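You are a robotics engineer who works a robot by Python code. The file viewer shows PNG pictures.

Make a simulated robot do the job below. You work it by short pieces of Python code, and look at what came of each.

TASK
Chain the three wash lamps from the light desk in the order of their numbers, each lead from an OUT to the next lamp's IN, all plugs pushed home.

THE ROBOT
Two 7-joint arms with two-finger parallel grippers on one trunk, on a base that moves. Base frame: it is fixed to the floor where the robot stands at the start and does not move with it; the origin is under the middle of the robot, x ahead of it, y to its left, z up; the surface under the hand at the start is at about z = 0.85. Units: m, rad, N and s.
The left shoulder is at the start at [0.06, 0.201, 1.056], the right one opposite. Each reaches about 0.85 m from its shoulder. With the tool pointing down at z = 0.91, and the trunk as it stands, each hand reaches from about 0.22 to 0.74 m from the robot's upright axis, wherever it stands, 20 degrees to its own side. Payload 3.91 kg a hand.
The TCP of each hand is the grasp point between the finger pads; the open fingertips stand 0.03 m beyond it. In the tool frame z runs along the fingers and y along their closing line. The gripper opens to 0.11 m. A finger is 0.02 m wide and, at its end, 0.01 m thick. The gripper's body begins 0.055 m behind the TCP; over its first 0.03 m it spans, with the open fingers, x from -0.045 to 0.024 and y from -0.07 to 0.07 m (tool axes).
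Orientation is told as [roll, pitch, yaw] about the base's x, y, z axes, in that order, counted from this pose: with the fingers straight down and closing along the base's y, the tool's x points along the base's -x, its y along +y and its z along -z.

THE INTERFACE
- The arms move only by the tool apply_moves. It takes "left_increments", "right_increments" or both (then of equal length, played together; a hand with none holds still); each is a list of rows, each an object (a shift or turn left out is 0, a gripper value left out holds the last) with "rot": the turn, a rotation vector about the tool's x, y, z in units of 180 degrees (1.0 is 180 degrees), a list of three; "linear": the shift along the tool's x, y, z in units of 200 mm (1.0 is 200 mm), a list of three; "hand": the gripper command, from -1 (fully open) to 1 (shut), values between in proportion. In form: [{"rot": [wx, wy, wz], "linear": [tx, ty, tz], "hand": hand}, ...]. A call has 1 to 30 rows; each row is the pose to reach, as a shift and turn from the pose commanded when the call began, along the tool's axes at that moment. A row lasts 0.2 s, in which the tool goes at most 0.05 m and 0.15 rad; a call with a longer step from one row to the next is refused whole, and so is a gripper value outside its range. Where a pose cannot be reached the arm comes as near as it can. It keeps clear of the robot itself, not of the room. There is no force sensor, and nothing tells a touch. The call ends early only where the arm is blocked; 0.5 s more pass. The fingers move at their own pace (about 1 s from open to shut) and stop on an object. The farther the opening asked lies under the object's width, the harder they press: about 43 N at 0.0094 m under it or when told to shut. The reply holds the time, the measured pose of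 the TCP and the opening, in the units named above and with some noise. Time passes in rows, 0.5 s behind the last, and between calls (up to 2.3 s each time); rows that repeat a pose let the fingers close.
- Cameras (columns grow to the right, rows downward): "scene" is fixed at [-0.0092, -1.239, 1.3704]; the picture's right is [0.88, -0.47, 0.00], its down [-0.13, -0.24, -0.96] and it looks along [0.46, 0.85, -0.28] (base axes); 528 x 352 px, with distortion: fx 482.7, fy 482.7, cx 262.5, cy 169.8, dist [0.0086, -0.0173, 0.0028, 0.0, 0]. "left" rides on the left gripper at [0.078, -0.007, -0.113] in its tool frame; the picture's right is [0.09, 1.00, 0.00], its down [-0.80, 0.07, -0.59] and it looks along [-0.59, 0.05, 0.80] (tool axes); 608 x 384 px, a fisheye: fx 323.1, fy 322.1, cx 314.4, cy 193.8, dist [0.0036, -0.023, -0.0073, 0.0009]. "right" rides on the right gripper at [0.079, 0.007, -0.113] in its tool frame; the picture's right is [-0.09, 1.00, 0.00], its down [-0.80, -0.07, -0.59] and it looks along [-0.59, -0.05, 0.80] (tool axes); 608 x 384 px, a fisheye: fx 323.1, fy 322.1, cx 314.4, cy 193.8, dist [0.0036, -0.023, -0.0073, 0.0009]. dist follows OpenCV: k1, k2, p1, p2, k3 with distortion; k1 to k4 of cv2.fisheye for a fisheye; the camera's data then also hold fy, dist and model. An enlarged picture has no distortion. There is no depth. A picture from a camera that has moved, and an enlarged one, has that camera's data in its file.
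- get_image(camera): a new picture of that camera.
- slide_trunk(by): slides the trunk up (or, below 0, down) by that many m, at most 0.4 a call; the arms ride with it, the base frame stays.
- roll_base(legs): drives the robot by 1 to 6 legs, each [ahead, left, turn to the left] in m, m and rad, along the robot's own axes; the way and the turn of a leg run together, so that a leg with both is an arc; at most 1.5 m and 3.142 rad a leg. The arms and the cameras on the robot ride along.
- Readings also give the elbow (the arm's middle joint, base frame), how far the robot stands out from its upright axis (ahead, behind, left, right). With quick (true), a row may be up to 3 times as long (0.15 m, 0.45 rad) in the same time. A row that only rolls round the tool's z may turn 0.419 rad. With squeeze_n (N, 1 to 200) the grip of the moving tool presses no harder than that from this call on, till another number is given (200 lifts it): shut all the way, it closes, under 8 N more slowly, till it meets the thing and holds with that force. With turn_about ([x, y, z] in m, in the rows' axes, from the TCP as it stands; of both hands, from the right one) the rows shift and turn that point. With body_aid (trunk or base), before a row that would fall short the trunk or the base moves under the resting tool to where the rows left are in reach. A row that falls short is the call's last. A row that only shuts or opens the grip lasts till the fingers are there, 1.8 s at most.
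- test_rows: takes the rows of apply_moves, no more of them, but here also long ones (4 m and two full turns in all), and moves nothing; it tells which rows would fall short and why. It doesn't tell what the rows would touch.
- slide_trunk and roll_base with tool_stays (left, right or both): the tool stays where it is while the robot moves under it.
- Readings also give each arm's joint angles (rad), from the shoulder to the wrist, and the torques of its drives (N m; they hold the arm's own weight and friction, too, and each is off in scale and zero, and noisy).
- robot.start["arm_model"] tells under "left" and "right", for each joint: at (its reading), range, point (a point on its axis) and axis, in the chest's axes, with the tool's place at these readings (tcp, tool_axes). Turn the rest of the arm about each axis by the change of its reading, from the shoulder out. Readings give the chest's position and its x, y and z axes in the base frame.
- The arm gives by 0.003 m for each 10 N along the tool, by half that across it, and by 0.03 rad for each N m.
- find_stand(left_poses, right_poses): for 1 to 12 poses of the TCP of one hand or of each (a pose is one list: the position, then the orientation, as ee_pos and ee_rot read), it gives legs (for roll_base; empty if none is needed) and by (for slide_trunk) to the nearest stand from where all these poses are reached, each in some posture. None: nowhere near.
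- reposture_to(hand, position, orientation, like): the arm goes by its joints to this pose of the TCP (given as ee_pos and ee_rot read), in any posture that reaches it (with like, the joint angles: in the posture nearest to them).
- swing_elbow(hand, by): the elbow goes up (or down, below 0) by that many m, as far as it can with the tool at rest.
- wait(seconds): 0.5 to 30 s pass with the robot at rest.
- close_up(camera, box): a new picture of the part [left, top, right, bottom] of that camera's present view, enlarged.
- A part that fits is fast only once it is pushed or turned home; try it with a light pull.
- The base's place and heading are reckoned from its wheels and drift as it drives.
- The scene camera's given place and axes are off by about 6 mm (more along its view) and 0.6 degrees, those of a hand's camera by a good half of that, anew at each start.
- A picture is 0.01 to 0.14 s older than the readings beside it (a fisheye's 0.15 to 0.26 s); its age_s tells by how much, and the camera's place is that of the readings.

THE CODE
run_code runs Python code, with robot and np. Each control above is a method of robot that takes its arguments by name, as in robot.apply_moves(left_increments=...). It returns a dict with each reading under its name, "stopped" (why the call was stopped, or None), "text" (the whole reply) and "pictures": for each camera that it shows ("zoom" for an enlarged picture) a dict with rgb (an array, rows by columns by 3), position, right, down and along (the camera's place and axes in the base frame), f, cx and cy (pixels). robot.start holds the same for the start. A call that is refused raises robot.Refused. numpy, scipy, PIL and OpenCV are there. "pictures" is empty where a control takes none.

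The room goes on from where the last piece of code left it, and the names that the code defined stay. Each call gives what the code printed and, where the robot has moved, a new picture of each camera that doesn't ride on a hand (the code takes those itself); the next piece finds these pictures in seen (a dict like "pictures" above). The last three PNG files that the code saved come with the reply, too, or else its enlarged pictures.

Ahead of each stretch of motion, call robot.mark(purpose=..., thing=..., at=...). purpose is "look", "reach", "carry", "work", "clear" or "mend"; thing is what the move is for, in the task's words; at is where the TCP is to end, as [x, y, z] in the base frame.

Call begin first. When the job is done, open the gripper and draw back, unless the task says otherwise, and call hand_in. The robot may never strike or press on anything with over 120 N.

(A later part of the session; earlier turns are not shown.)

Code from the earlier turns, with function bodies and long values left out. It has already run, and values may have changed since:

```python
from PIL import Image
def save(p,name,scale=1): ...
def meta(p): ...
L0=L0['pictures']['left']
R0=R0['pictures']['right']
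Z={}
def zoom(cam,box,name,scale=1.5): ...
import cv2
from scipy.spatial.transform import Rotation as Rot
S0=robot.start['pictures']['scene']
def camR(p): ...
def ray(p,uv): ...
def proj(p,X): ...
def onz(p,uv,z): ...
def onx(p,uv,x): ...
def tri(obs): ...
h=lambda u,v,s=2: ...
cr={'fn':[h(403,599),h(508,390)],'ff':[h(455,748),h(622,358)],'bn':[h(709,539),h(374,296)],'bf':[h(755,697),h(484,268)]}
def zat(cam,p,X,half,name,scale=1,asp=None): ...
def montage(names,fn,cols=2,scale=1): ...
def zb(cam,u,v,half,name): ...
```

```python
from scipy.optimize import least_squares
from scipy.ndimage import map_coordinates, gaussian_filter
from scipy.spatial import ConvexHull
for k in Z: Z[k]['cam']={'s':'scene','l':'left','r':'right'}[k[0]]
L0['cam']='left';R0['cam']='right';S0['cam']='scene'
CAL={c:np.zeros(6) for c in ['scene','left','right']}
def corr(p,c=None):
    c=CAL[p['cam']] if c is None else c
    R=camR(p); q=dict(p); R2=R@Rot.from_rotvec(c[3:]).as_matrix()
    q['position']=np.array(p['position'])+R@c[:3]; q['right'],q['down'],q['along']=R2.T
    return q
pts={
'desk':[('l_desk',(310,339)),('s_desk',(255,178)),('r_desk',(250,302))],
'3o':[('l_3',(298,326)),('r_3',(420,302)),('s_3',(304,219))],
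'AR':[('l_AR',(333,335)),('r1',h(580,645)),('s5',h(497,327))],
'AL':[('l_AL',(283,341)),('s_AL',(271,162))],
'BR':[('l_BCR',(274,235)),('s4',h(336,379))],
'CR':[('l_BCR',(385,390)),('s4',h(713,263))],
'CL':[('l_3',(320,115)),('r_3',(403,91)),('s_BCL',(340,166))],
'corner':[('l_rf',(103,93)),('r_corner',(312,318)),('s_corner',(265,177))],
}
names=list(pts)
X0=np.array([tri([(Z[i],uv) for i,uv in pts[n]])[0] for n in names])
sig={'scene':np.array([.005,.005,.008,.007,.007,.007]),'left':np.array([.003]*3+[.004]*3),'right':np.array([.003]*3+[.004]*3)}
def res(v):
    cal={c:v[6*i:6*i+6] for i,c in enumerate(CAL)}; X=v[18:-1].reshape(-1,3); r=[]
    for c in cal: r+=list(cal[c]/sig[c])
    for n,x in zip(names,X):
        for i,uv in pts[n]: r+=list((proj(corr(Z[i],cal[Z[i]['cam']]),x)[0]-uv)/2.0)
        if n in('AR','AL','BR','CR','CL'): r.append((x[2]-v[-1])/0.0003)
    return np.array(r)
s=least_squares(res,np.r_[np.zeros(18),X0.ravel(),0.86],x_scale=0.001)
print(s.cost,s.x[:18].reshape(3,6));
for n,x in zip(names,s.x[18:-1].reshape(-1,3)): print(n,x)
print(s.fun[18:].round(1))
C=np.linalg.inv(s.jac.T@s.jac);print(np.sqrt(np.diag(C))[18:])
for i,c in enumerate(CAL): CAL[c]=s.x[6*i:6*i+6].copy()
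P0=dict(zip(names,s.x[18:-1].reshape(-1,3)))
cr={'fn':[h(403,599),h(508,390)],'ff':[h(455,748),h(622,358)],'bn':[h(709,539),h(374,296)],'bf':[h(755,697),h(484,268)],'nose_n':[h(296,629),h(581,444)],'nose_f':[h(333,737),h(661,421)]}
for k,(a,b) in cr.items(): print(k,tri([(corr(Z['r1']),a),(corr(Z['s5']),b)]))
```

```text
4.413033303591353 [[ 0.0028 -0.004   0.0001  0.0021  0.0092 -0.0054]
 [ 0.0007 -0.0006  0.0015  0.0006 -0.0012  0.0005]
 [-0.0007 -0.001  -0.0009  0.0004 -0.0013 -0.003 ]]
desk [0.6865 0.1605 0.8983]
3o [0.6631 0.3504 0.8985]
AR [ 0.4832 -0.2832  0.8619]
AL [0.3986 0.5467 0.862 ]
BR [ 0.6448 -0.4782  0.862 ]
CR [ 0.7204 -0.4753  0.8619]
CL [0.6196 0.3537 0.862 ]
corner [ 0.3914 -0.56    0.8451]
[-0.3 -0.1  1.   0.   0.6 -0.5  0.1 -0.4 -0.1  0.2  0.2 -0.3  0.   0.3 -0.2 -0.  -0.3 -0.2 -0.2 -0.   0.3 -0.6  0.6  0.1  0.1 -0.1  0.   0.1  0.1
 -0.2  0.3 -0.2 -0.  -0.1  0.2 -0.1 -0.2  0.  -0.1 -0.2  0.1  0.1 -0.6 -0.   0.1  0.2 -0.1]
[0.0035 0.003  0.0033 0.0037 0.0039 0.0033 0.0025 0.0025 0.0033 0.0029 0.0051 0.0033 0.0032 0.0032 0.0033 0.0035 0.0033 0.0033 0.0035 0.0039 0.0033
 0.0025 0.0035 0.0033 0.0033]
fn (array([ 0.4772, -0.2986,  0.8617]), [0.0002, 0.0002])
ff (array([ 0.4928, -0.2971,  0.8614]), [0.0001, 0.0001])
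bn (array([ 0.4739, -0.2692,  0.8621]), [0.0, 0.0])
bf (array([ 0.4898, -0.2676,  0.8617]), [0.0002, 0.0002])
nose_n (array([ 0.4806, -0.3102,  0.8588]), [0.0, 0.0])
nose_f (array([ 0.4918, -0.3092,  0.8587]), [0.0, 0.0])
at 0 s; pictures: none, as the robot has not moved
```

```python
Rz0=np.diag([-1.,1,-1])
def Rt(rpy): return Rot.from_euler('xyz',rpy).as_matrix()@Rz0
def rpy_of(R): return Rot.from_matrix(R@Rz0).as_euler('xyz')
rad=np.radians
def nvec(y): return np.array([np.cos(y),np.sin(y),0])
yaw0=rad(7)
# sockets from the scene on the front plane
def onplane(p,uv,P,n):
    o,d=ray(p,uv); return o+d*((P-o)@n)/(d@n)
SK={}
for n,(i,uv) in {'D':('s_desk',(255,178)),'3o':('s_3',(304,219)),'3i':('s_3',(227,184)),'2i':('s_2',(198,149)),'2o':('s_2',(319,202)),'1i':('s_1',(185,146)),'1o':('s_1',(341,215))}.items():
    SK[n]=onplane(corr(Z[i]),uv,P0['desk'],nvec(yaw0)); print(n,SK[n],onz(corr(Z[i]),uv,0.8984))
P0['BL']=onz(corr(Z['s_BCL']),(180,191),0.862);print(P0['BL'])
for th in (25,35):
  print('tilt',th)
  def gp(n): 
    y=yaw0+(np.pi/2 if n[1]=='L' else -np.pi/2); p=P0[n]-0.014*nvec(y); return [p[0],p[1],0.88,0,-rad(th),y]
  def sp(n): 
    p=SK[n]-0.028*nvec(yaw0); return [p[0],p[1],p[2]+0.025,0,-rad(th),yaw0]
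  for n in ['CR','BR','AR']: print(n,robot.find_stand(right_poses=[gp(n)])['text'])
  for n in ['CL','BL','AL']: print(n,robot.find_stand(left_poses=[gp(n)])['text'])
  for n in ['1i','1o','2o']: print(n,robot.find_stand(right_poses=[sp(n)])['text'])
  for n in ['D','2i','3i']: print(n,robot.find_stand(left_poses=[sp(n)])['text'])
  print('all',robot.find_stand(right_poses=[gp(n) for n in ['CR','BR','AR']]+[sp(n) for n in ['1i','1o','2o']],left_poses=[gp(n) for n in ['CL','BL','AL']]+[sp(n) for n in ['D','2i','3i']])['text'])
```

```text
D [0.6863 0.1622 0.8979] [0.6856 0.1609 0.8984]
3o [0.6631 0.3509 0.898 ] [0.6626 0.3496 0.8984]
3i [0.6534 0.4297 0.8987] [0.6539 0.4308 0.8984]
2i [ 0.7095 -0.0272  0.8977] [ 0.7085 -0.029   0.8984]
2o [ 0.7193 -0.1068  0.8977] [ 0.7183 -0.1085  0.8984]
1i [ 0.7365 -0.2463  0.8978] [ 0.7355 -0.2476  0.8984]
1o [ 0.7462 -0.3261  0.8975] [ 0.7449 -0.3278  0.8984]
[0.5343 0.3493 0.862 ]
tilt 25
CR legs: [[0.15, -0.075, 0.0]]
by: -0.1
BR legs: [[0.075, -0.075, 0.0]]
by: 0.0
AR legs: []
by: 0.0
CL legs: [[0.075, 0.0, 0.0]]
by: 0.0
BL legs: []
by: 0.0
AL legs: []
by: 0.0
1i legs: [[0.075, 0.0, 0.0]]
by: 0.0
1o legs: [[0.075, 0.0, 0.0]]
by: 0.0
2o legs: [[0.075, 0.0, 0.0]]
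by: 0.0
D legs: []
by: 0.0
2i legs: [[0.075, -0.075, 0.0]]
by: 0.0
3i legs: [[0.075, 0.0, 0.0]]
by: 0.0
all legs: [[0.15, -0.075, 0.0]]
by: -0.1
tilt 35
CR legs: [[0.15, -0.075, 0.0]]
by: -0.1
BR legs: [[0.075, 0.0, 0.0]]
by: 0.0
AR legs: []
by: 0.0
CL legs: [[0.075, 0.0, 0.0]]
by: 0.0
BL legs: []
by: 0.0
AL legs: []
by: 0.0
1i legs: [[0.075, 0.0, 0.0]]
by: 0.0
1o legs: [[0.075, 0.0, 0.0]]
by: 0.0
2o legs: []
by: 0.0
D legs: []
by: 0.0
2i legs: [[0.075, 0.0, 0.0]]
by: 0.0
3i legs: []
by: 0.0
all legs: [[0.15, 0.0, 0.0]]
by: -0.1
at 0 s; pictures: scene
```

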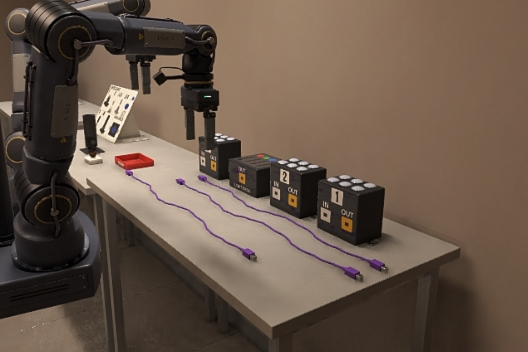

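```python
zoom('scene',[0,170,240,352],'s_trunk',2); Z['s_trunk']['cam']='scene'
zoom('left',[200,0,450,60],'l_top',1.5); Z['l_top']['cam']='left'
AM=robot.start['arm_model']
def fk(side,q):
    m=AM[side]; R=np.eye(3); t=np.zeros(3); pts=[]
    for i in range(7):
        a=np.array(m['axis'][i]);a=a/np.linalg.norm(a);p=np.array(m['point'][i])
        pts.append(R@p+t)
        Ri=Rot.from_rotvec(a*(q[i]-m['at'][i])).as_matrix()
        t=R@(p-Ri@p)+t; R=R@Ri
    return R@np.array(m['tcp'])+t, R@np.array(m['tool_axes']).T, np.array(pts)
for s_ in AM:
    p=np.array(AM[s_]['point']); print(s_,np.linalg.norm(np.diff(p,axis=0),axis=1),np.linalg.norm(p[3]-p[1]),np.linalg.norm(p[5]-p[3]))
    q=np.array(AM[s_]['at']);q[3]=0.035; pp=fk(s_,q)[2];print(np.linalg.norm(pp[5]-pp[1]))
```

```text
left [0.161  0.1014 0.2366 0.0998 0.2122 0.07  ] 0.3379523930970159 0.3119752874828389
0.6498281728242754
right [0.161  0.1014 0.2366 0.0999 0.2121 0.07  ] 0.3379840528782386 0.3120537453708896
0.6499377200186885
at 0 s; pictures: s_trunk.png, l_top.png
```

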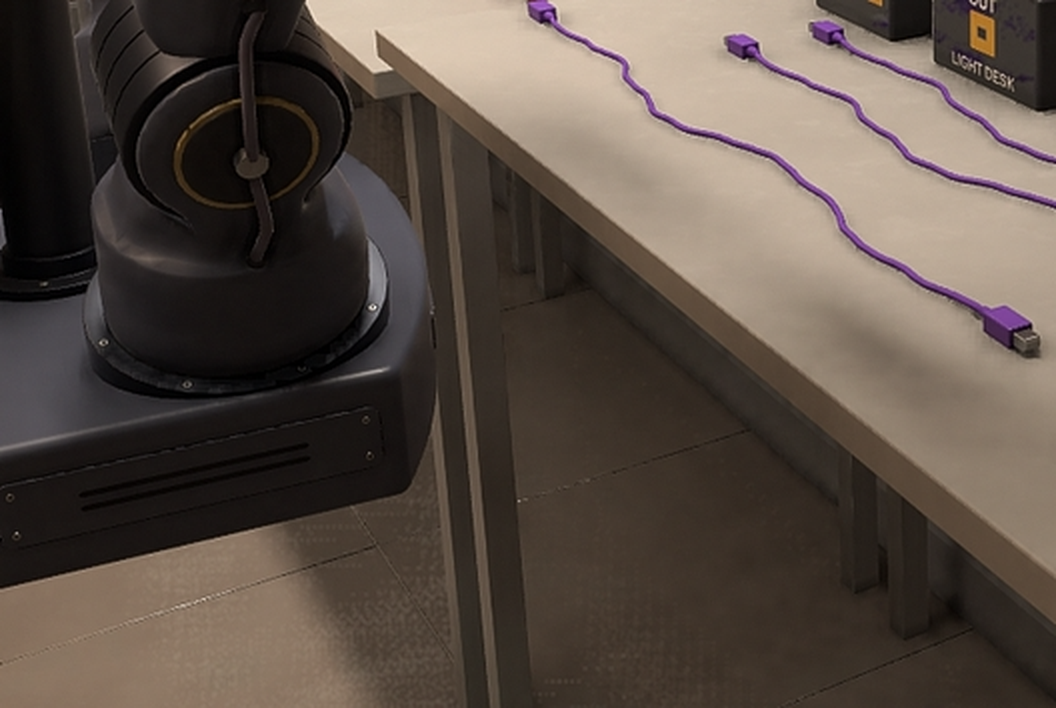

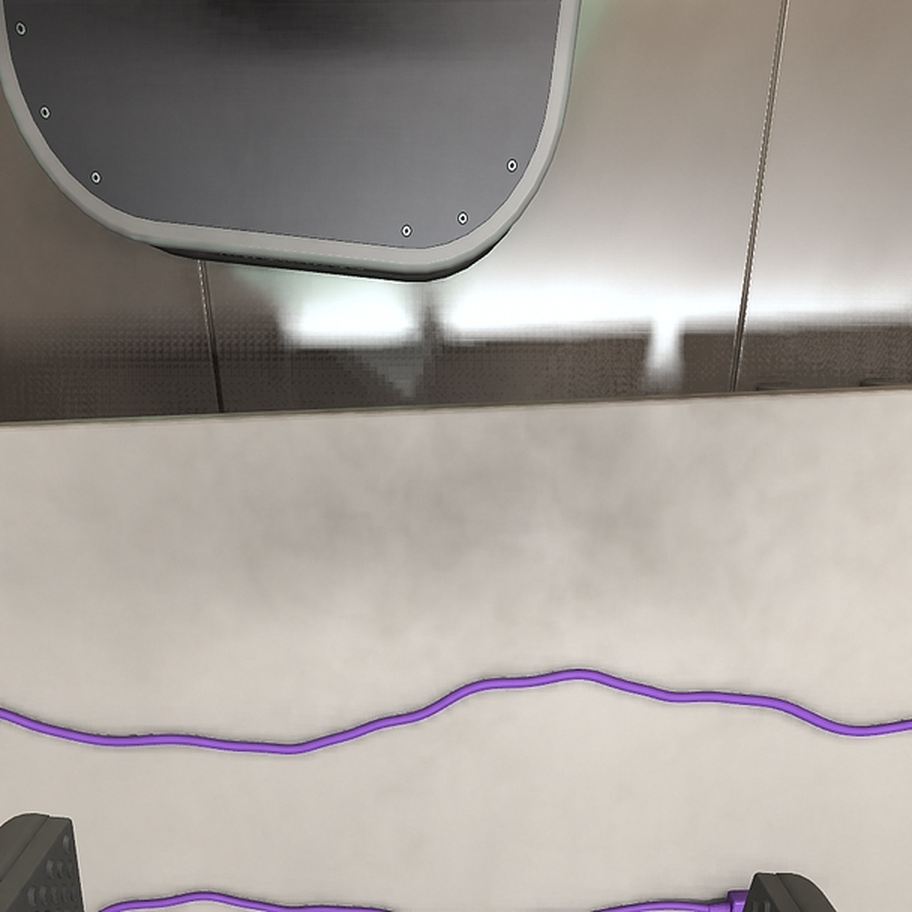

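```python
def ony(p,uv,y):
    o,d=ray(p,uv); return o+d*(y-o[1])/d[1]
st=corr(Z['s_trunk'])
for y in (-0.22,-0.15,-0.1,0,0.05): print(y,ony(st,h(437,350),y),ony(st,h(395,492),y),ony(st,h(392,370),y))
print('base',onz(corr(Z['l_top']),h(420,280,1.5),0.25))
print('edge',onz(corr(Z['l_top']),h(10,423,1.5),0.847),onz(corr(Z['l_top']),h(900,390,1.5),0.847))
def ik(side,P,R,q0,w=0.002):
    lo,hi=np.array(AM[side]['range']).T
    def f(q):
        p,Rr,_=fk(side,q); return np.r_[(p-P),0.2*Rot.from_matrix(Rr@R.T).as_rotvec(),w*(q-q0)]
    s=least_squares(f,np.clip(q0,lo+.021,hi-.021),bounds=(lo+.02,hi-.02)); return s.x,np.linalg.norm(s.fun[:6])
def gp(n,th,dz=0): 
    y=yaw0+(np.pi/2 if n[1]=='L' else -np.pi/2); p=P0[n]-0.014*nvec(y); return np.array([p[0],p[1],0.88+dz]),Rt([0,-rad(th),y])
def sp(n,th):
    p=SK[n]-0.028*nvec(yaw0); return np.array([p[0],p[1],p[2]+0.025]),Rt([0,-rad(th),yaw0])
def evalstand(bx,by,bh,dz,th):
    Rb=Rot.from_euler('z',bh).as_matrix(); c=np.array([bx+0.005,by,1.057+dz])
    for side,lst in (('right',['CR','1i','BR','1o','AR','2o']),('left',['CL','D','BL','2i','AL','3i'])):
        q=np.array(AM[side]['at'])
        for n in lst:
            P,R=(gp if n in P0 else sp)(n,th); q,e=ik(side,Rb.T@(P-c),Rb.T@R,q)
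            pp=fk(side,q)[2]
            print(side,n,q.round(2),round(e,4),'reach',np.linalg.norm(pp[5]-pp[1]).round(3),'elbow',(Rb@pp[3]+c).round(2))
evalstand(0.12,-0.06,0,0,30)
```

```text
-0.22 [ 0.1528 -0.22    0.8886] [ 0.1229 -0.22    0.8065] [ 0.1278 -0.22    0.882 ]
-0.15 [ 0.1638 -0.15    0.8552] [ 0.1318 -0.15    0.7675] [ 0.137  -0.15    0.8482]
-0.1 [ 0.1716 -0.1     0.8314] [ 0.1381 -0.1     0.7396] [ 0.1436 -0.1     0.8241]
0 [0.1872 0.     0.7837] [0.1508 0.     0.6839] [0.1568 0.     0.7758]
0.05 [0.195  0.05   0.7599] [0.1571 0.05   0.6561] [0.1633 0.05   0.7517]
base [0.2462 0.1277 0.25  ]
edge [ 0.3269 -0.0519  0.847 ] [0.2804 0.339  0.847 ]
right CR [-0.05  0.96 -0.41  1.23 -0.68  0.88  1.69] 0.0001 reach 0.532 elbow [ 0.46 -0.32  1.24]
right 1i [ 0.06  0.67  0.12  1.72 -0.99  0.39  0.67] 0.0001 reach 0.425 elbow [ 0.39 -0.36  1.3 ]
right BR [-0.07  0.79 -0.42  1.58 -0.85  0.74  1.87] 0.0 reach 0.458 elbow [ 0.42 -0.33  1.29]
right 1o [ 0.37  0.66  0.32  1.65 -0.93  0.44  0.39] 0.0001 reach 0.442 elbow [ 0.38 -0.42  1.28]
right AR [-0.4   0.67 -0.12  2.18 -1.09  0.91  2.7 ] 0.0001 reach 0.3 elbow [ 0.38 -0.28  1.33]
right 2o [-0.18  0.8   0.23  1.69 -1.27  0.58  1.17] 0.0001 reach 0.431 elbow [ 0.42 -0.3   1.29]
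left CL [-0.31  0.92 -0.8   1.57 -0.39  0.74  1.78] 0.0001 reach 0.46 elbow [0.44 0.14 1.28]
left D [-0.32  0.59 -0.38  1.91 -0.91  0.24  0.94] 0.0 reach 0.376 elbow [0.36 0.18 1.34]
left BL [-0.43  0.8  -0.9   1.91 -0.51  0.55  1.89] 0.0 reach 0.376 elbow [0.4  0.13 1.31]
left 2i [-0.69  0.87 -0.35  1.66 -0.77  0.45  1.2 ] 0.0 reach 0.439 elbow [0.38 0.06 1.32]
left AL [ 0.13  0.57 -0.96  1.94 -0.6   0.22  1.41] 0.0 reach 0.369 elbow [0.37 0.26 1.32]
left 3i [ 0.85  0.49  0.32  1.67 -0.42  0.38 -0.25] 0.0002 reach 0.438 elbow [0.29 0.36 1.3 ]
at 0 s; pictures: none, as the robot has not moved
```

```python
z=zb('scene',188,100,66,'s_grip'); z['cam']='scene'
def draw(p,segs,fn=None,scale=2,img=None,col=(0,255,0)):
    im=cv2.resize(p['rgb'].astype(np.uint8),None,fx=scale,fy=scale,interpolation=cv2.INTER_CUBIC) if img is None else img
    for s_ in segs:
        uv=(proj(p,np.array(s_))+.5)*scale-.5
        cv2.polylines(im,[np.round(uv*16).astype(np.int32)],False,col,1,cv2.LINE_AA,4)
    if fn: Image.fromarray(im).save(fn)
    return im
def boxsegs(lo,hi,P,R):
    c=np.array([[x,y,z] for x in(lo[0],hi[0]) for y in (lo[1],hi[1]) for z in(lo[2],hi[2])])@R.T+P
    return [c[[i,j]] for i in range(8) for j in range(i+1,8) if bin(i^j).count('1')==1]
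Pr=np.array(robot.start['right_ee_pos']);Rr=Rt(robot.start['right_ee_rot'])
segs=boxsegs([-.045,-.07,-.085],[.024,.07,-.055],Pr,Rr)+boxsegs([-.01,.055,-.055],[.01,.065,.03],Pr,Rr)+boxsegs([-.01,-.065,-.055],[.01,-.055,.03],Pr,Rr)
draw(corr(z),segs,'g.png',2.4)
save(z,'g0.png',2.4)
# lamp corners
n0=nvec(yaw0); t0=nvec(yaw0+np.pi/2)
for nm,i,uv in [('1 top right','s1',h(600,226)),('1 top left','s1',h(250,100)),('1 bot right','s1',h(577,668)),('3 top right','s3',h(424,196)),('3 top left','s3',h(249,130)),('3 bot right','s3',h(425,515)),('D top right','s3',h(761,428)),('D top left','s3',h(521,330)),('2 tr','s2',h(667,261)),('2 tl','s2',h(398,160))]:
    X=onplane(corr(Z[i]),uv,P0['desk'],n0); print(nm,X,(X-P0['desk'])@t0)
for n in P0: print(n,(P0[n]-P0['desk'])@n0,(P0[n]-P0['desk'])@t0)
# rail ends in the hand cameras (edge at tool x=0.024, z=-0.055)
for p,s_ in ((L0,'left'),(R0,'right')):
    P=np.array(robot.start[s_+'_ee_pos']);R=Rt(robot.start[s_+'_ee_rot'])
    print(s_,'cam in tool',R.T@(p['position']-P),R.T@camR(p))
draw(R0,segs,'g2.png',2)
```

```text
1 top right [ 0.7503 -0.359   0.9854] -0.5234834898693475
1 top left [ 0.7326 -0.2146  0.9849] -0.3779111570018252
1 bot right [ 0.7506 -0.3613  0.8513] -0.5257770140025886
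3 top right [0.6677 0.3136 0.9869] 0.1541818886702484
3 top left [0.6498 0.4595 0.988 ] 0.3012362538167732
3 bot right [0.6672 0.3174 0.851 ] 0.158007305115864
D top right [0.6967 0.0778 0.9458] -0.08334734472925287
D top left [0.6766 0.241  0.9468] 0.08111261879438629
2 tr [ 0.7234 -0.1398  0.9856] -0.3026185452054176
2 tl [0.7057 0.0038 0.9867] -0.15792406783254198
desk 0.0 0.0
3o -5.522628806720506e-05 0.19125783833383697
AR -0.2558206441301119 -0.4156097727974299
AL -0.23865978858190912 0.4184142789906162
BR -0.11925343975373458 -0.6289171222038872
CR -0.043832159757615514 -0.6351825636846621
CL -0.04282998532941344 0.19990043887252457
corner -0.380657989288287 -0.6791867340872727
BL -0.12807052485980908 0.20590523719749582
left cam in tool [ 0.0811 -0.0064 -0.1135] [[ 0.087  -0.7996 -0.5942]
 [ 0.9962  0.0703  0.0512]
 [ 0.0008 -0.5964  0.8027]]
right cam in tool [ 0.0799  0.0077 -0.112 ] [[-0.0881 -0.8012 -0.5919]
 [ 0.9961 -0.0712 -0.0519]
 [-0.0006 -0.5942  0.8043]]
at 0 s; pictures: g.png, g0.png, g2.png
```

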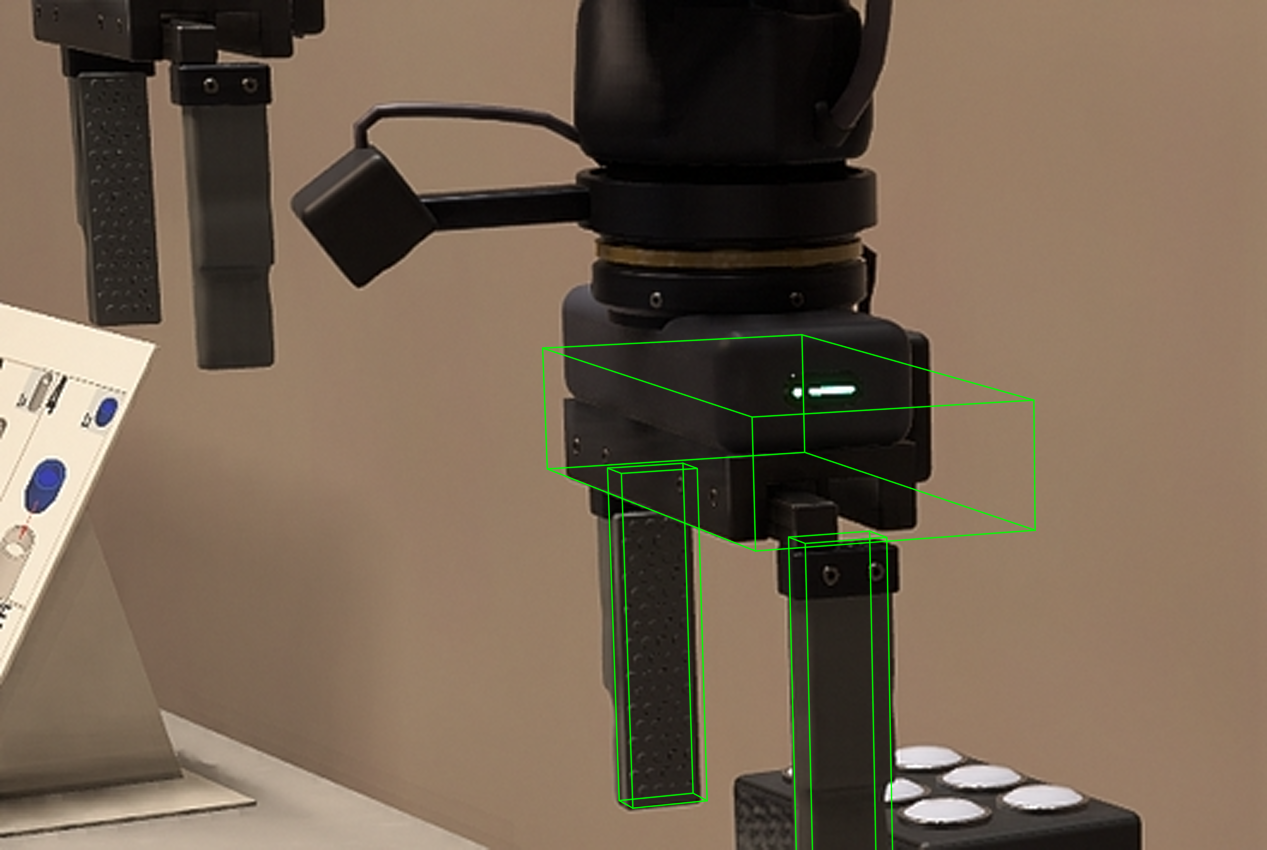

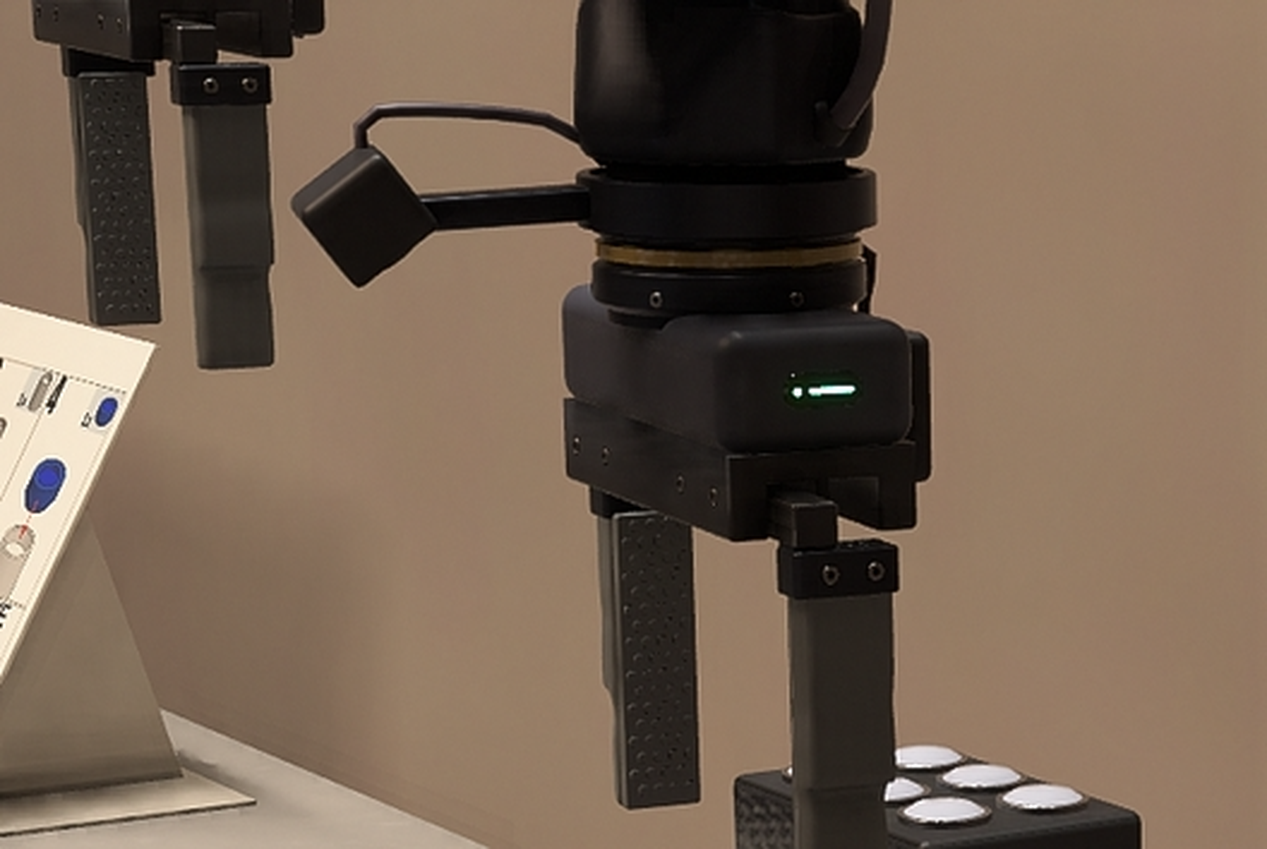

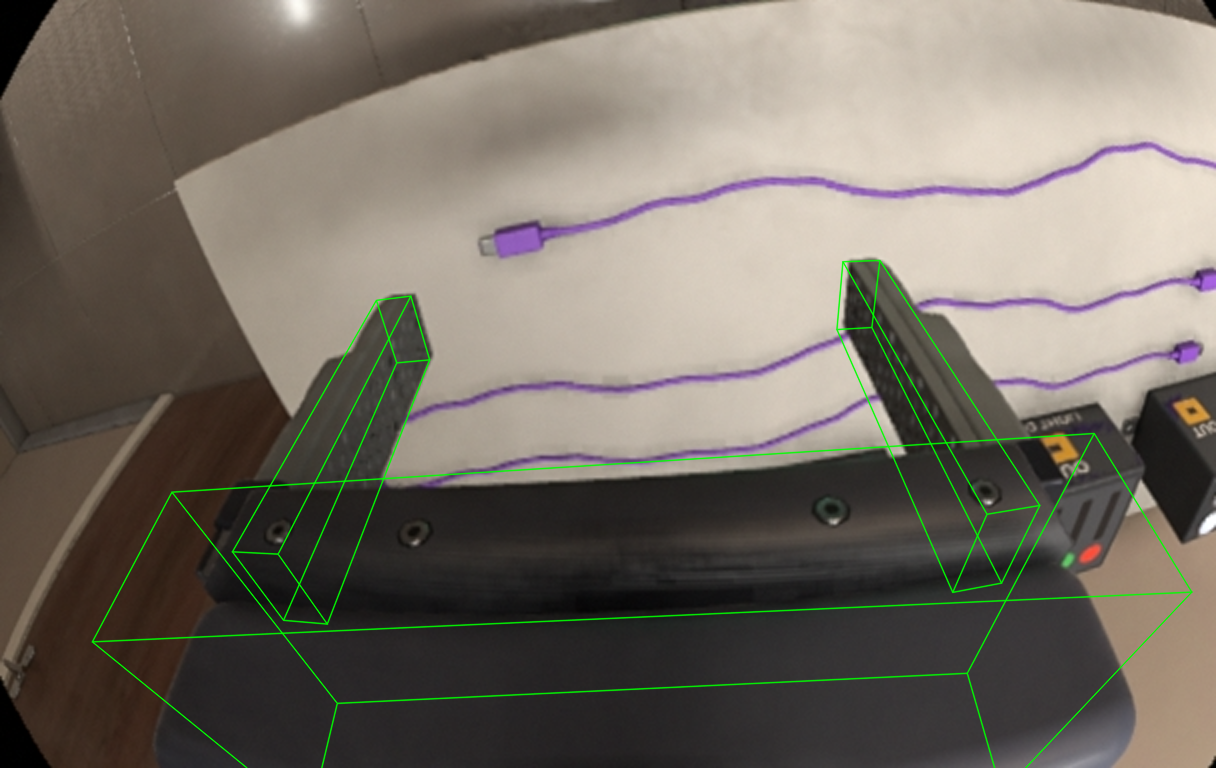

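```python
from scipy.spatial.transform import Slerp
from scipy.interpolate import CubicSpline, PchipInterpolator
LOG=[]
STATE={'r':robot.start}
def pose(side,r=None):
    r=r or STATE['r']; return np.array(r[side+'_ee_pos'],float),Rt(r[side+'_ee_rot'])
def show(r):
    STATE['r']=r; LOG.append({k:v for k,v in r.items() if k!='pictures'})
    print('t',r['t'],'stopped',r['stopped'],'base',r['robot x, y, heading'],'chest',r['chest position'])
    for s_ in('left','right'): print(' ',s_,r[s_+'_ee_pos'],np.degrees(r[s_+'_ee_rot']).round(2),r[s_+'_grip_width'],r[s_+'_joint angles'],r[s_+'_joint torques'])
def hv(w): return float(np.clip(1-w/0.055,-1,1))
for uv in [h(252,490),h(1022,442)]:
    P,R=pose('right');o,d=ray(R0,uv);o=R.T@(o-P);d=R.T@d;print(o+d*(0.024-o[0])/d[0])
robot.mark(purpose='reach',thing='first lead',at=[0.49,-0.24,1.15])
r=robot.roll_base(legs=[[0.09,-0.04,0.0]]); show(r); print(r['text'])
L1=robot.get_image(camera='left')['pictures']['left'];R1=robot.get_image(camera='right')['pictures']['right']
L1['cam']='left';R1['cam']='right'
for p,s_ in ((L1,'left'),(R1,'right')):
    P,R=pose(s_); print(s_,'cam in tool',R.T@(p['position']-P),R.T@camR(p))
save(L1,'l.png',2);save(R1,'r.png',2)
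```

```text
[ 0.024  -0.0526 -0.0545]
[ 0.024   0.0566 -0.0549]
t 1.5 stopped None base [0.0933, -0.0377, 0.001] chest [0.0908, -0.04, 1.0547]
  left [0.4444, 0.0911, 1.2392] [-0.06  0.23 -0.06] 0.1097 [-0.609, 0.127, -0.012, 1.424, -0.291, 1.784, 0.564] [-3.13, -5.41, 1.83, -5.2, 0.03, 0.08, 0.01]
  right [0.4887, -0.2387, 1.1507] [0.06 0.17 0.06] 0.11 [-0.086, 0.138, 0.243, 1.607, -0.363, 1.522, 0.37] [-3.34, -7.44, 1.34, -5.23, 0.0, 0.1, -0.16]
t: 1.5
left_ee_pos: [0.4444, 0.0911, 1.2392]
left_ee_rot: [-0.001, 0.004, -0.001]
left_grip_width: 0.1097
left_joint angles: [-0.609, 0.127, -0.012, 1.424, -0.291, 1.784, 0.564]
left_joint torques: [-3.13, -5.41, 1.83, -5.2, 0.03, 0.08, 0.01]
left_elbow: [0.1816, 0.2545, 1.3792]
right_ee_pos: [0.4887, -0.2387, 1.1507]
right_ee_rot: [0.001, 0.003, 0.001]
right_grip_width: 0.11
right_joint angles: [-0.086, 0.138, 0.243, 1.607, -0.363, 1.522, 0.37]
right_joint torques: [-3.34, -7.44, 1.34, -5.23, 0.0, 0.1, -0.16]
right_elbow: [0.195, -0.3509, 1.3725]
trunk travel left (down, up): [-0.5, 0.09]
robot x, y, heading: [0.0933, -0.0377, 0.001]
stands out: [0.448, 0.287, 0.37, 0.385]
chest position: [0.0908, -0.04, 1.0547]
chest axes: [[1.0, 0.0005, -0.0019], [-0.0005, 1.0, 0.0003], [0.0019, -0.0003, 1.0]]
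left cam in tool [ 0.0801 -0.0079 -0.1134] [[ 0.0896 -0.8001 -0.5931]
 [ 0.996   0.0711  0.0546]
 [-0.0016 -0.5956  0.8033]]
right cam in tool [ 0.0788  0.0067 -0.1131] [[-0.089  -0.8011 -0.5919]
 [ 0.996  -0.0714 -0.0532]
 [ 0.0004 -0.5943  0.8042]]
at 1 s; pictures: scene, l.png, r.png
```

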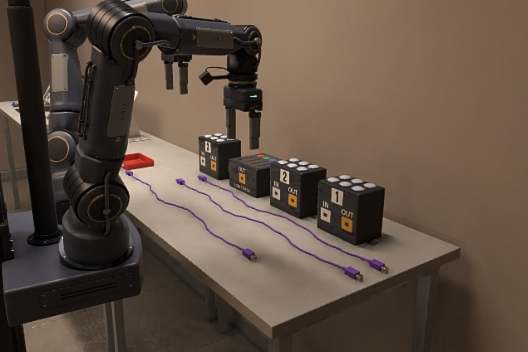

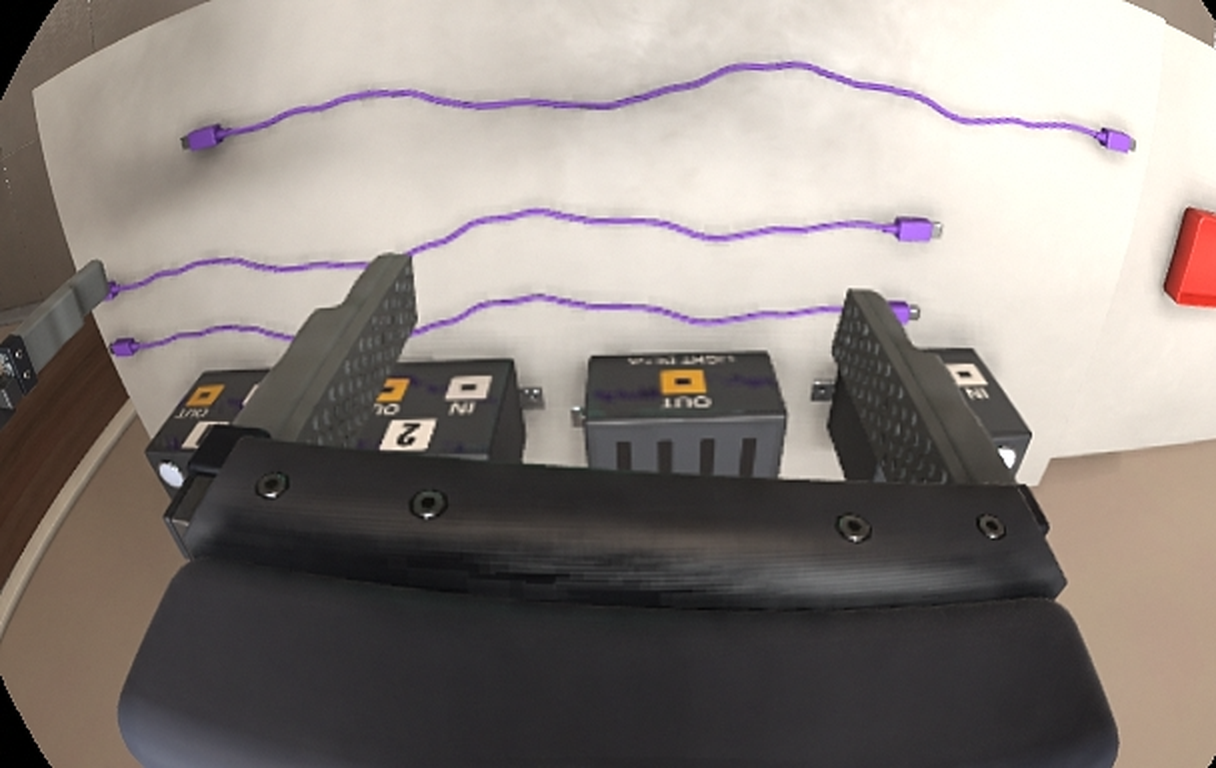

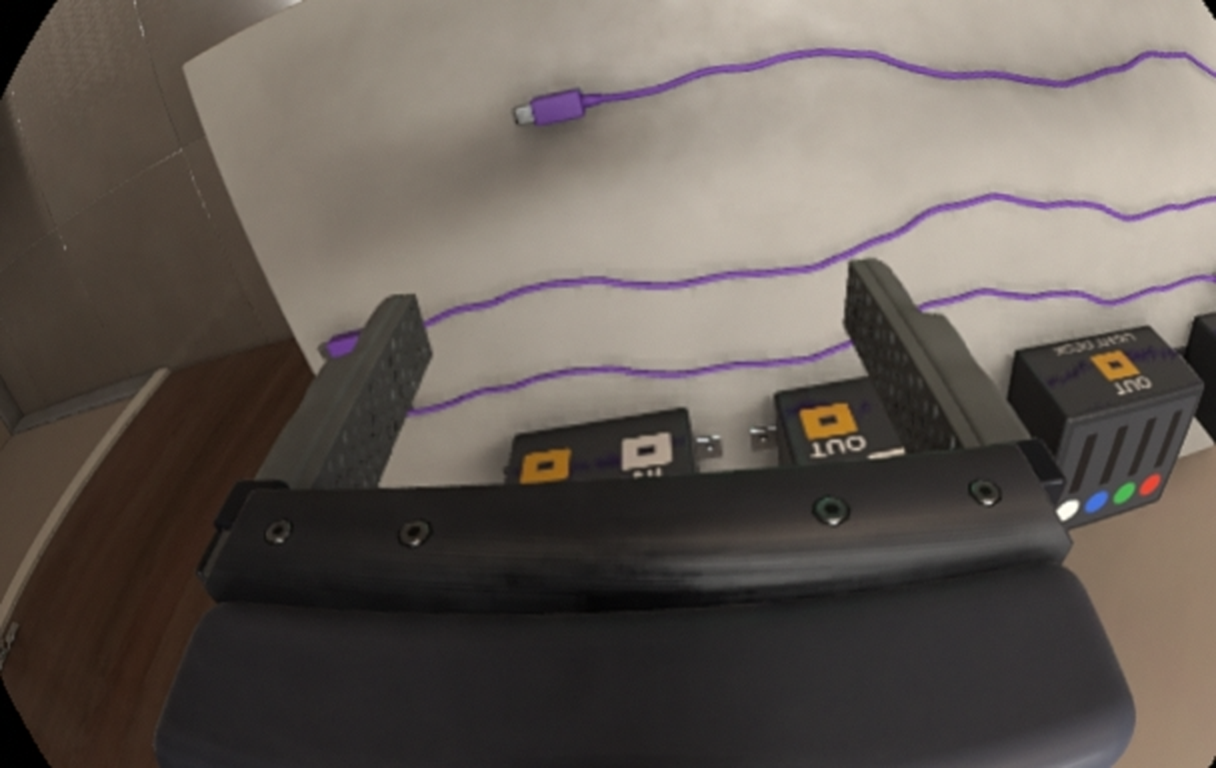

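```python
src='''
def sockR(yaw): return Rot.from_euler('z',yaw).as_matrix()
def pin(p,X):
    c=(X-p['position'])@np.stack([p['right'],p['down'],p['along']],1); return np.stack([p['f']*c[:,0]/c[:,2]+p['cx'],p['f']*c[:,1]/c[:,2]+p['cy']],1)
def chan(p,kind):
    key='_'+kind
    if key not in p:
        im=p['rgb'].astype(float)
        if kind=='lum': c=im[...,0]*0.6+im[...,1]*0.4
        elif kind=='purple':
            im=gaussian_filter(im,(0.6,0.6,0)); c=(im[...,2]*0.7+im[...,0]*0.3-im[...,1])/(im.mean(2)+25)*200
        p[key]=gaussian_filter(c,0.8)
    return p[key]
def search(c,uv,n,k,sign,mingrad,outmax=None,inmin=None):
    s=np.arange(-k-3,k+3.01,0.5); out=[]
    for a,b in zip(uv,n):
        q=a+s[:,None]*b
        if q.min()<1 or q[:,0].max()>c.shape[1]-2 or q[:,1].max()>c.shape[0]-2: out.append(np.nan);continue
        v=map_coordinates(c,[q[:,1],q[:,0]],order=1); g=sign*np.gradient(gaussian_filter(v,1.5),0.5)
        i=6+np.argmax(g[6:-6])
        if g[i]<mingrad or i in(6,len(s)-7): out.append(np.nan);continue
        if outmax is not None and v[i+6]>outmax: out.append(np.nan);continue
        if inmin is not None and v[i-6]<inmin: out.append(np.nan);continue
        out.append(s[i]+0.5*0.5*(g[i-1]-g[i+1])/(g[i-1]-2*g[i]+g[i+1]-1e-9))
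    return np.array(out)
def plate_samples(m=7):
    t=np.linspace(-0.75,0.75,m); U=[];T=[];N=[]
    for sg in(-1,1):
        for a in t:
            U.append([0,sg,a]);T.append([0,0,1]);N.append([0,sg,0])
            U.append([0,a,sg]);T.append([0,1,0]);N.append([0,0,sg])
    return np.array(U,float),np.array(T,float),np.array(N,float)
def img_normals(p,X,T,N):
    uv=pin(p,X); t=pin(p,X+1e-4*T)-uv; t/=np.linalg.norm(t,axis=1)[:,None]; n=np.stack([-t[:,1],t[:,0]],1)
    sg=np.sign(((pin(p,X+1e-4*N)-uv)*n).sum(1)); return uv,n*sg[:,None]
def meas_plate(p0,p,P,R,S,k,hole=None):
    U,T,N=plate_samples(); X=(U*S/2)@R.T+P
    uv,n=img_normals(p,X,T@R.T,N@R.T); d=search(chan(p0,'lum'),uv,n,k,-1,8)
    ok=np.isfinite(d); return dict(U=U[ok],n=n[ok],m=(uv+d[:,None]*n)[ok])
def box_sil(o,half,r,m=7):
    # silhouette samples of a rounded box seen from o (object frame): unit coords U, normals N, tangents T
    U=[];N=[];T=[]
    for ax in range(3):
        a,b=[i for i in range(3) if i!=ax]
        for sa in(-1,1):
            for sb in(-1,1):
                if (sa*o[a]>half[a])==(sb*o[b]>half[b]): continue
                for t in np.linspace(-0.85,0.85,m+3 if ax==0 else m):
                    u=np.zeros(3);u[a]=sa;u[b]=sb;u[ax]=t; e=np.eye(3)[ax]
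                    c=u*(half-r); n=np.cross(e,o-c); n/=np.linalg.norm(n)
                    if n[a]*sa+n[b]*sb<0:n=-n
                    U.append(u);N.append(n);T.append(e)
    return np.array(U),np.array(N),np.array(T)
def meas_plug(p0,p,P,R,half,r,k):
    U,N,T=box_sil(R.T@(p['position']-P),half,r); X=(U*(half-r)+r*N)@R.T+P
    uv,n=img_normals(p,X,T@R.T,N@R.T); d=search(chan(p0,'purple'),uv,n,k,-1,5,outmax=35,inmin=35)
    ok=np.isfinite(d); return dict(U=U[ok],N=N[ok],n=n[ok],m=(uv+d[:,None]*n)[ok])
'''
exec(src)
def zw(cam,X,size,name,grp):
    """enlarged picture around world point X, about size m wide"""
    p=corr(CUR[cam]); u,v=proj(p,np.array(X,float))[0]; dist=np.linalg.norm(np.array(X)-p['position'])
    half=max(size/2/dist*p['f'],32 if cam!='scene' else 36)
    W,H=(528,352) if cam=='scene' else (608,384); hy=half if cam!='scene' else half*2/3
    hx=min(half,u,W-u); hy=min(hy,v,H-v)
    if hx<4 or hy<4: print(name,'out of view'); return None
    z=robot.close_up(camera=cam,box=[int(round(b)) for b in [u-hx,v-hy,u+hx,v+hy]])['pictures']['zoom']; z['cam']=cam; z['grp']=grp; Z[name]=z; return z
CUR={'left':L1,'right':R1,'scene':S0}
for k in Z:
    Z[k]['cam']={'s':'scene','l':'left','r':'right'}[k[0]]; Z[k]['grp']={'s':None,'l':'L0','r':'R0'}[k[0]]
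nl=[];nr=[]
for n in ['D','2i','3i','1o']: zw('left',SK[n],0.08,'l1_'+n,'L1'); nl.append('l1_'+n)
for n in ['AR','AL','BL','CR']: zw('left',P0[n],0.08,'l1_'+n,'L1'); nl.append('l1_'+n)
for n in ['D','2o','1i','1o']: zw('right',SK[n],0.08,'r1_'+n,'R1'); nr.append('r1_'+n)
for n in ['AR']: zw('right',P0[n],0.08,'r1_'+n,'R1'); nr.append('r1_'+n)
def plate_segs(P,R,S): return [np.array([[0,-1,-1],[0,1,-1],[0,1,1],[0,-1,1],[0,-1,-1]])*S/2@R.T+P]
HALF=np.array([0.0155,0.00875,0.007])
def plugR(n): return sockR(yaw0+(np.pi/2 if n[1]=='L' else -np.pi/2))
def mont(ims,fn,cols=3,scale=1):
    H=max(i.shape[0] for i in ims);W=max(i.shape[1] for i in ims)
    rows=(len(ims)+cols-1)//cols; M=np.zeros((rows*H,cols*W,3),np.uint8)
    for i,im in enumerate(ims): M[i//cols*H:i//cols*H+im.shape[0],i%cols*W:i%cols*W+im.shape[1]]=im
    if scale!=1: M=cv2.resize(M,None,fx=scale,fy=scale,interpolation=cv2.INTER_AREA if scale<1 else cv2.INTER_CUBIC)
    Image.fromarray(M).save(fn)
def ov0(k):
    n=k[3:]; segs=plate_segs(SK[n],sockR(yaw0),0.036) if n in SK else boxsegs(-HALF,HALF,P0[n]-[0,0,HALF[2]],plugR(n))
    return draw(corr(Z[k]),segs,scale=1)
mont([ov0(k) for k in nl],'m1.png',4,0.6);mont([ov0(k) for k in nr],'m2.png',3,0.6)
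```

```text
at 1 s; pictures: m1.png, m2.png
```

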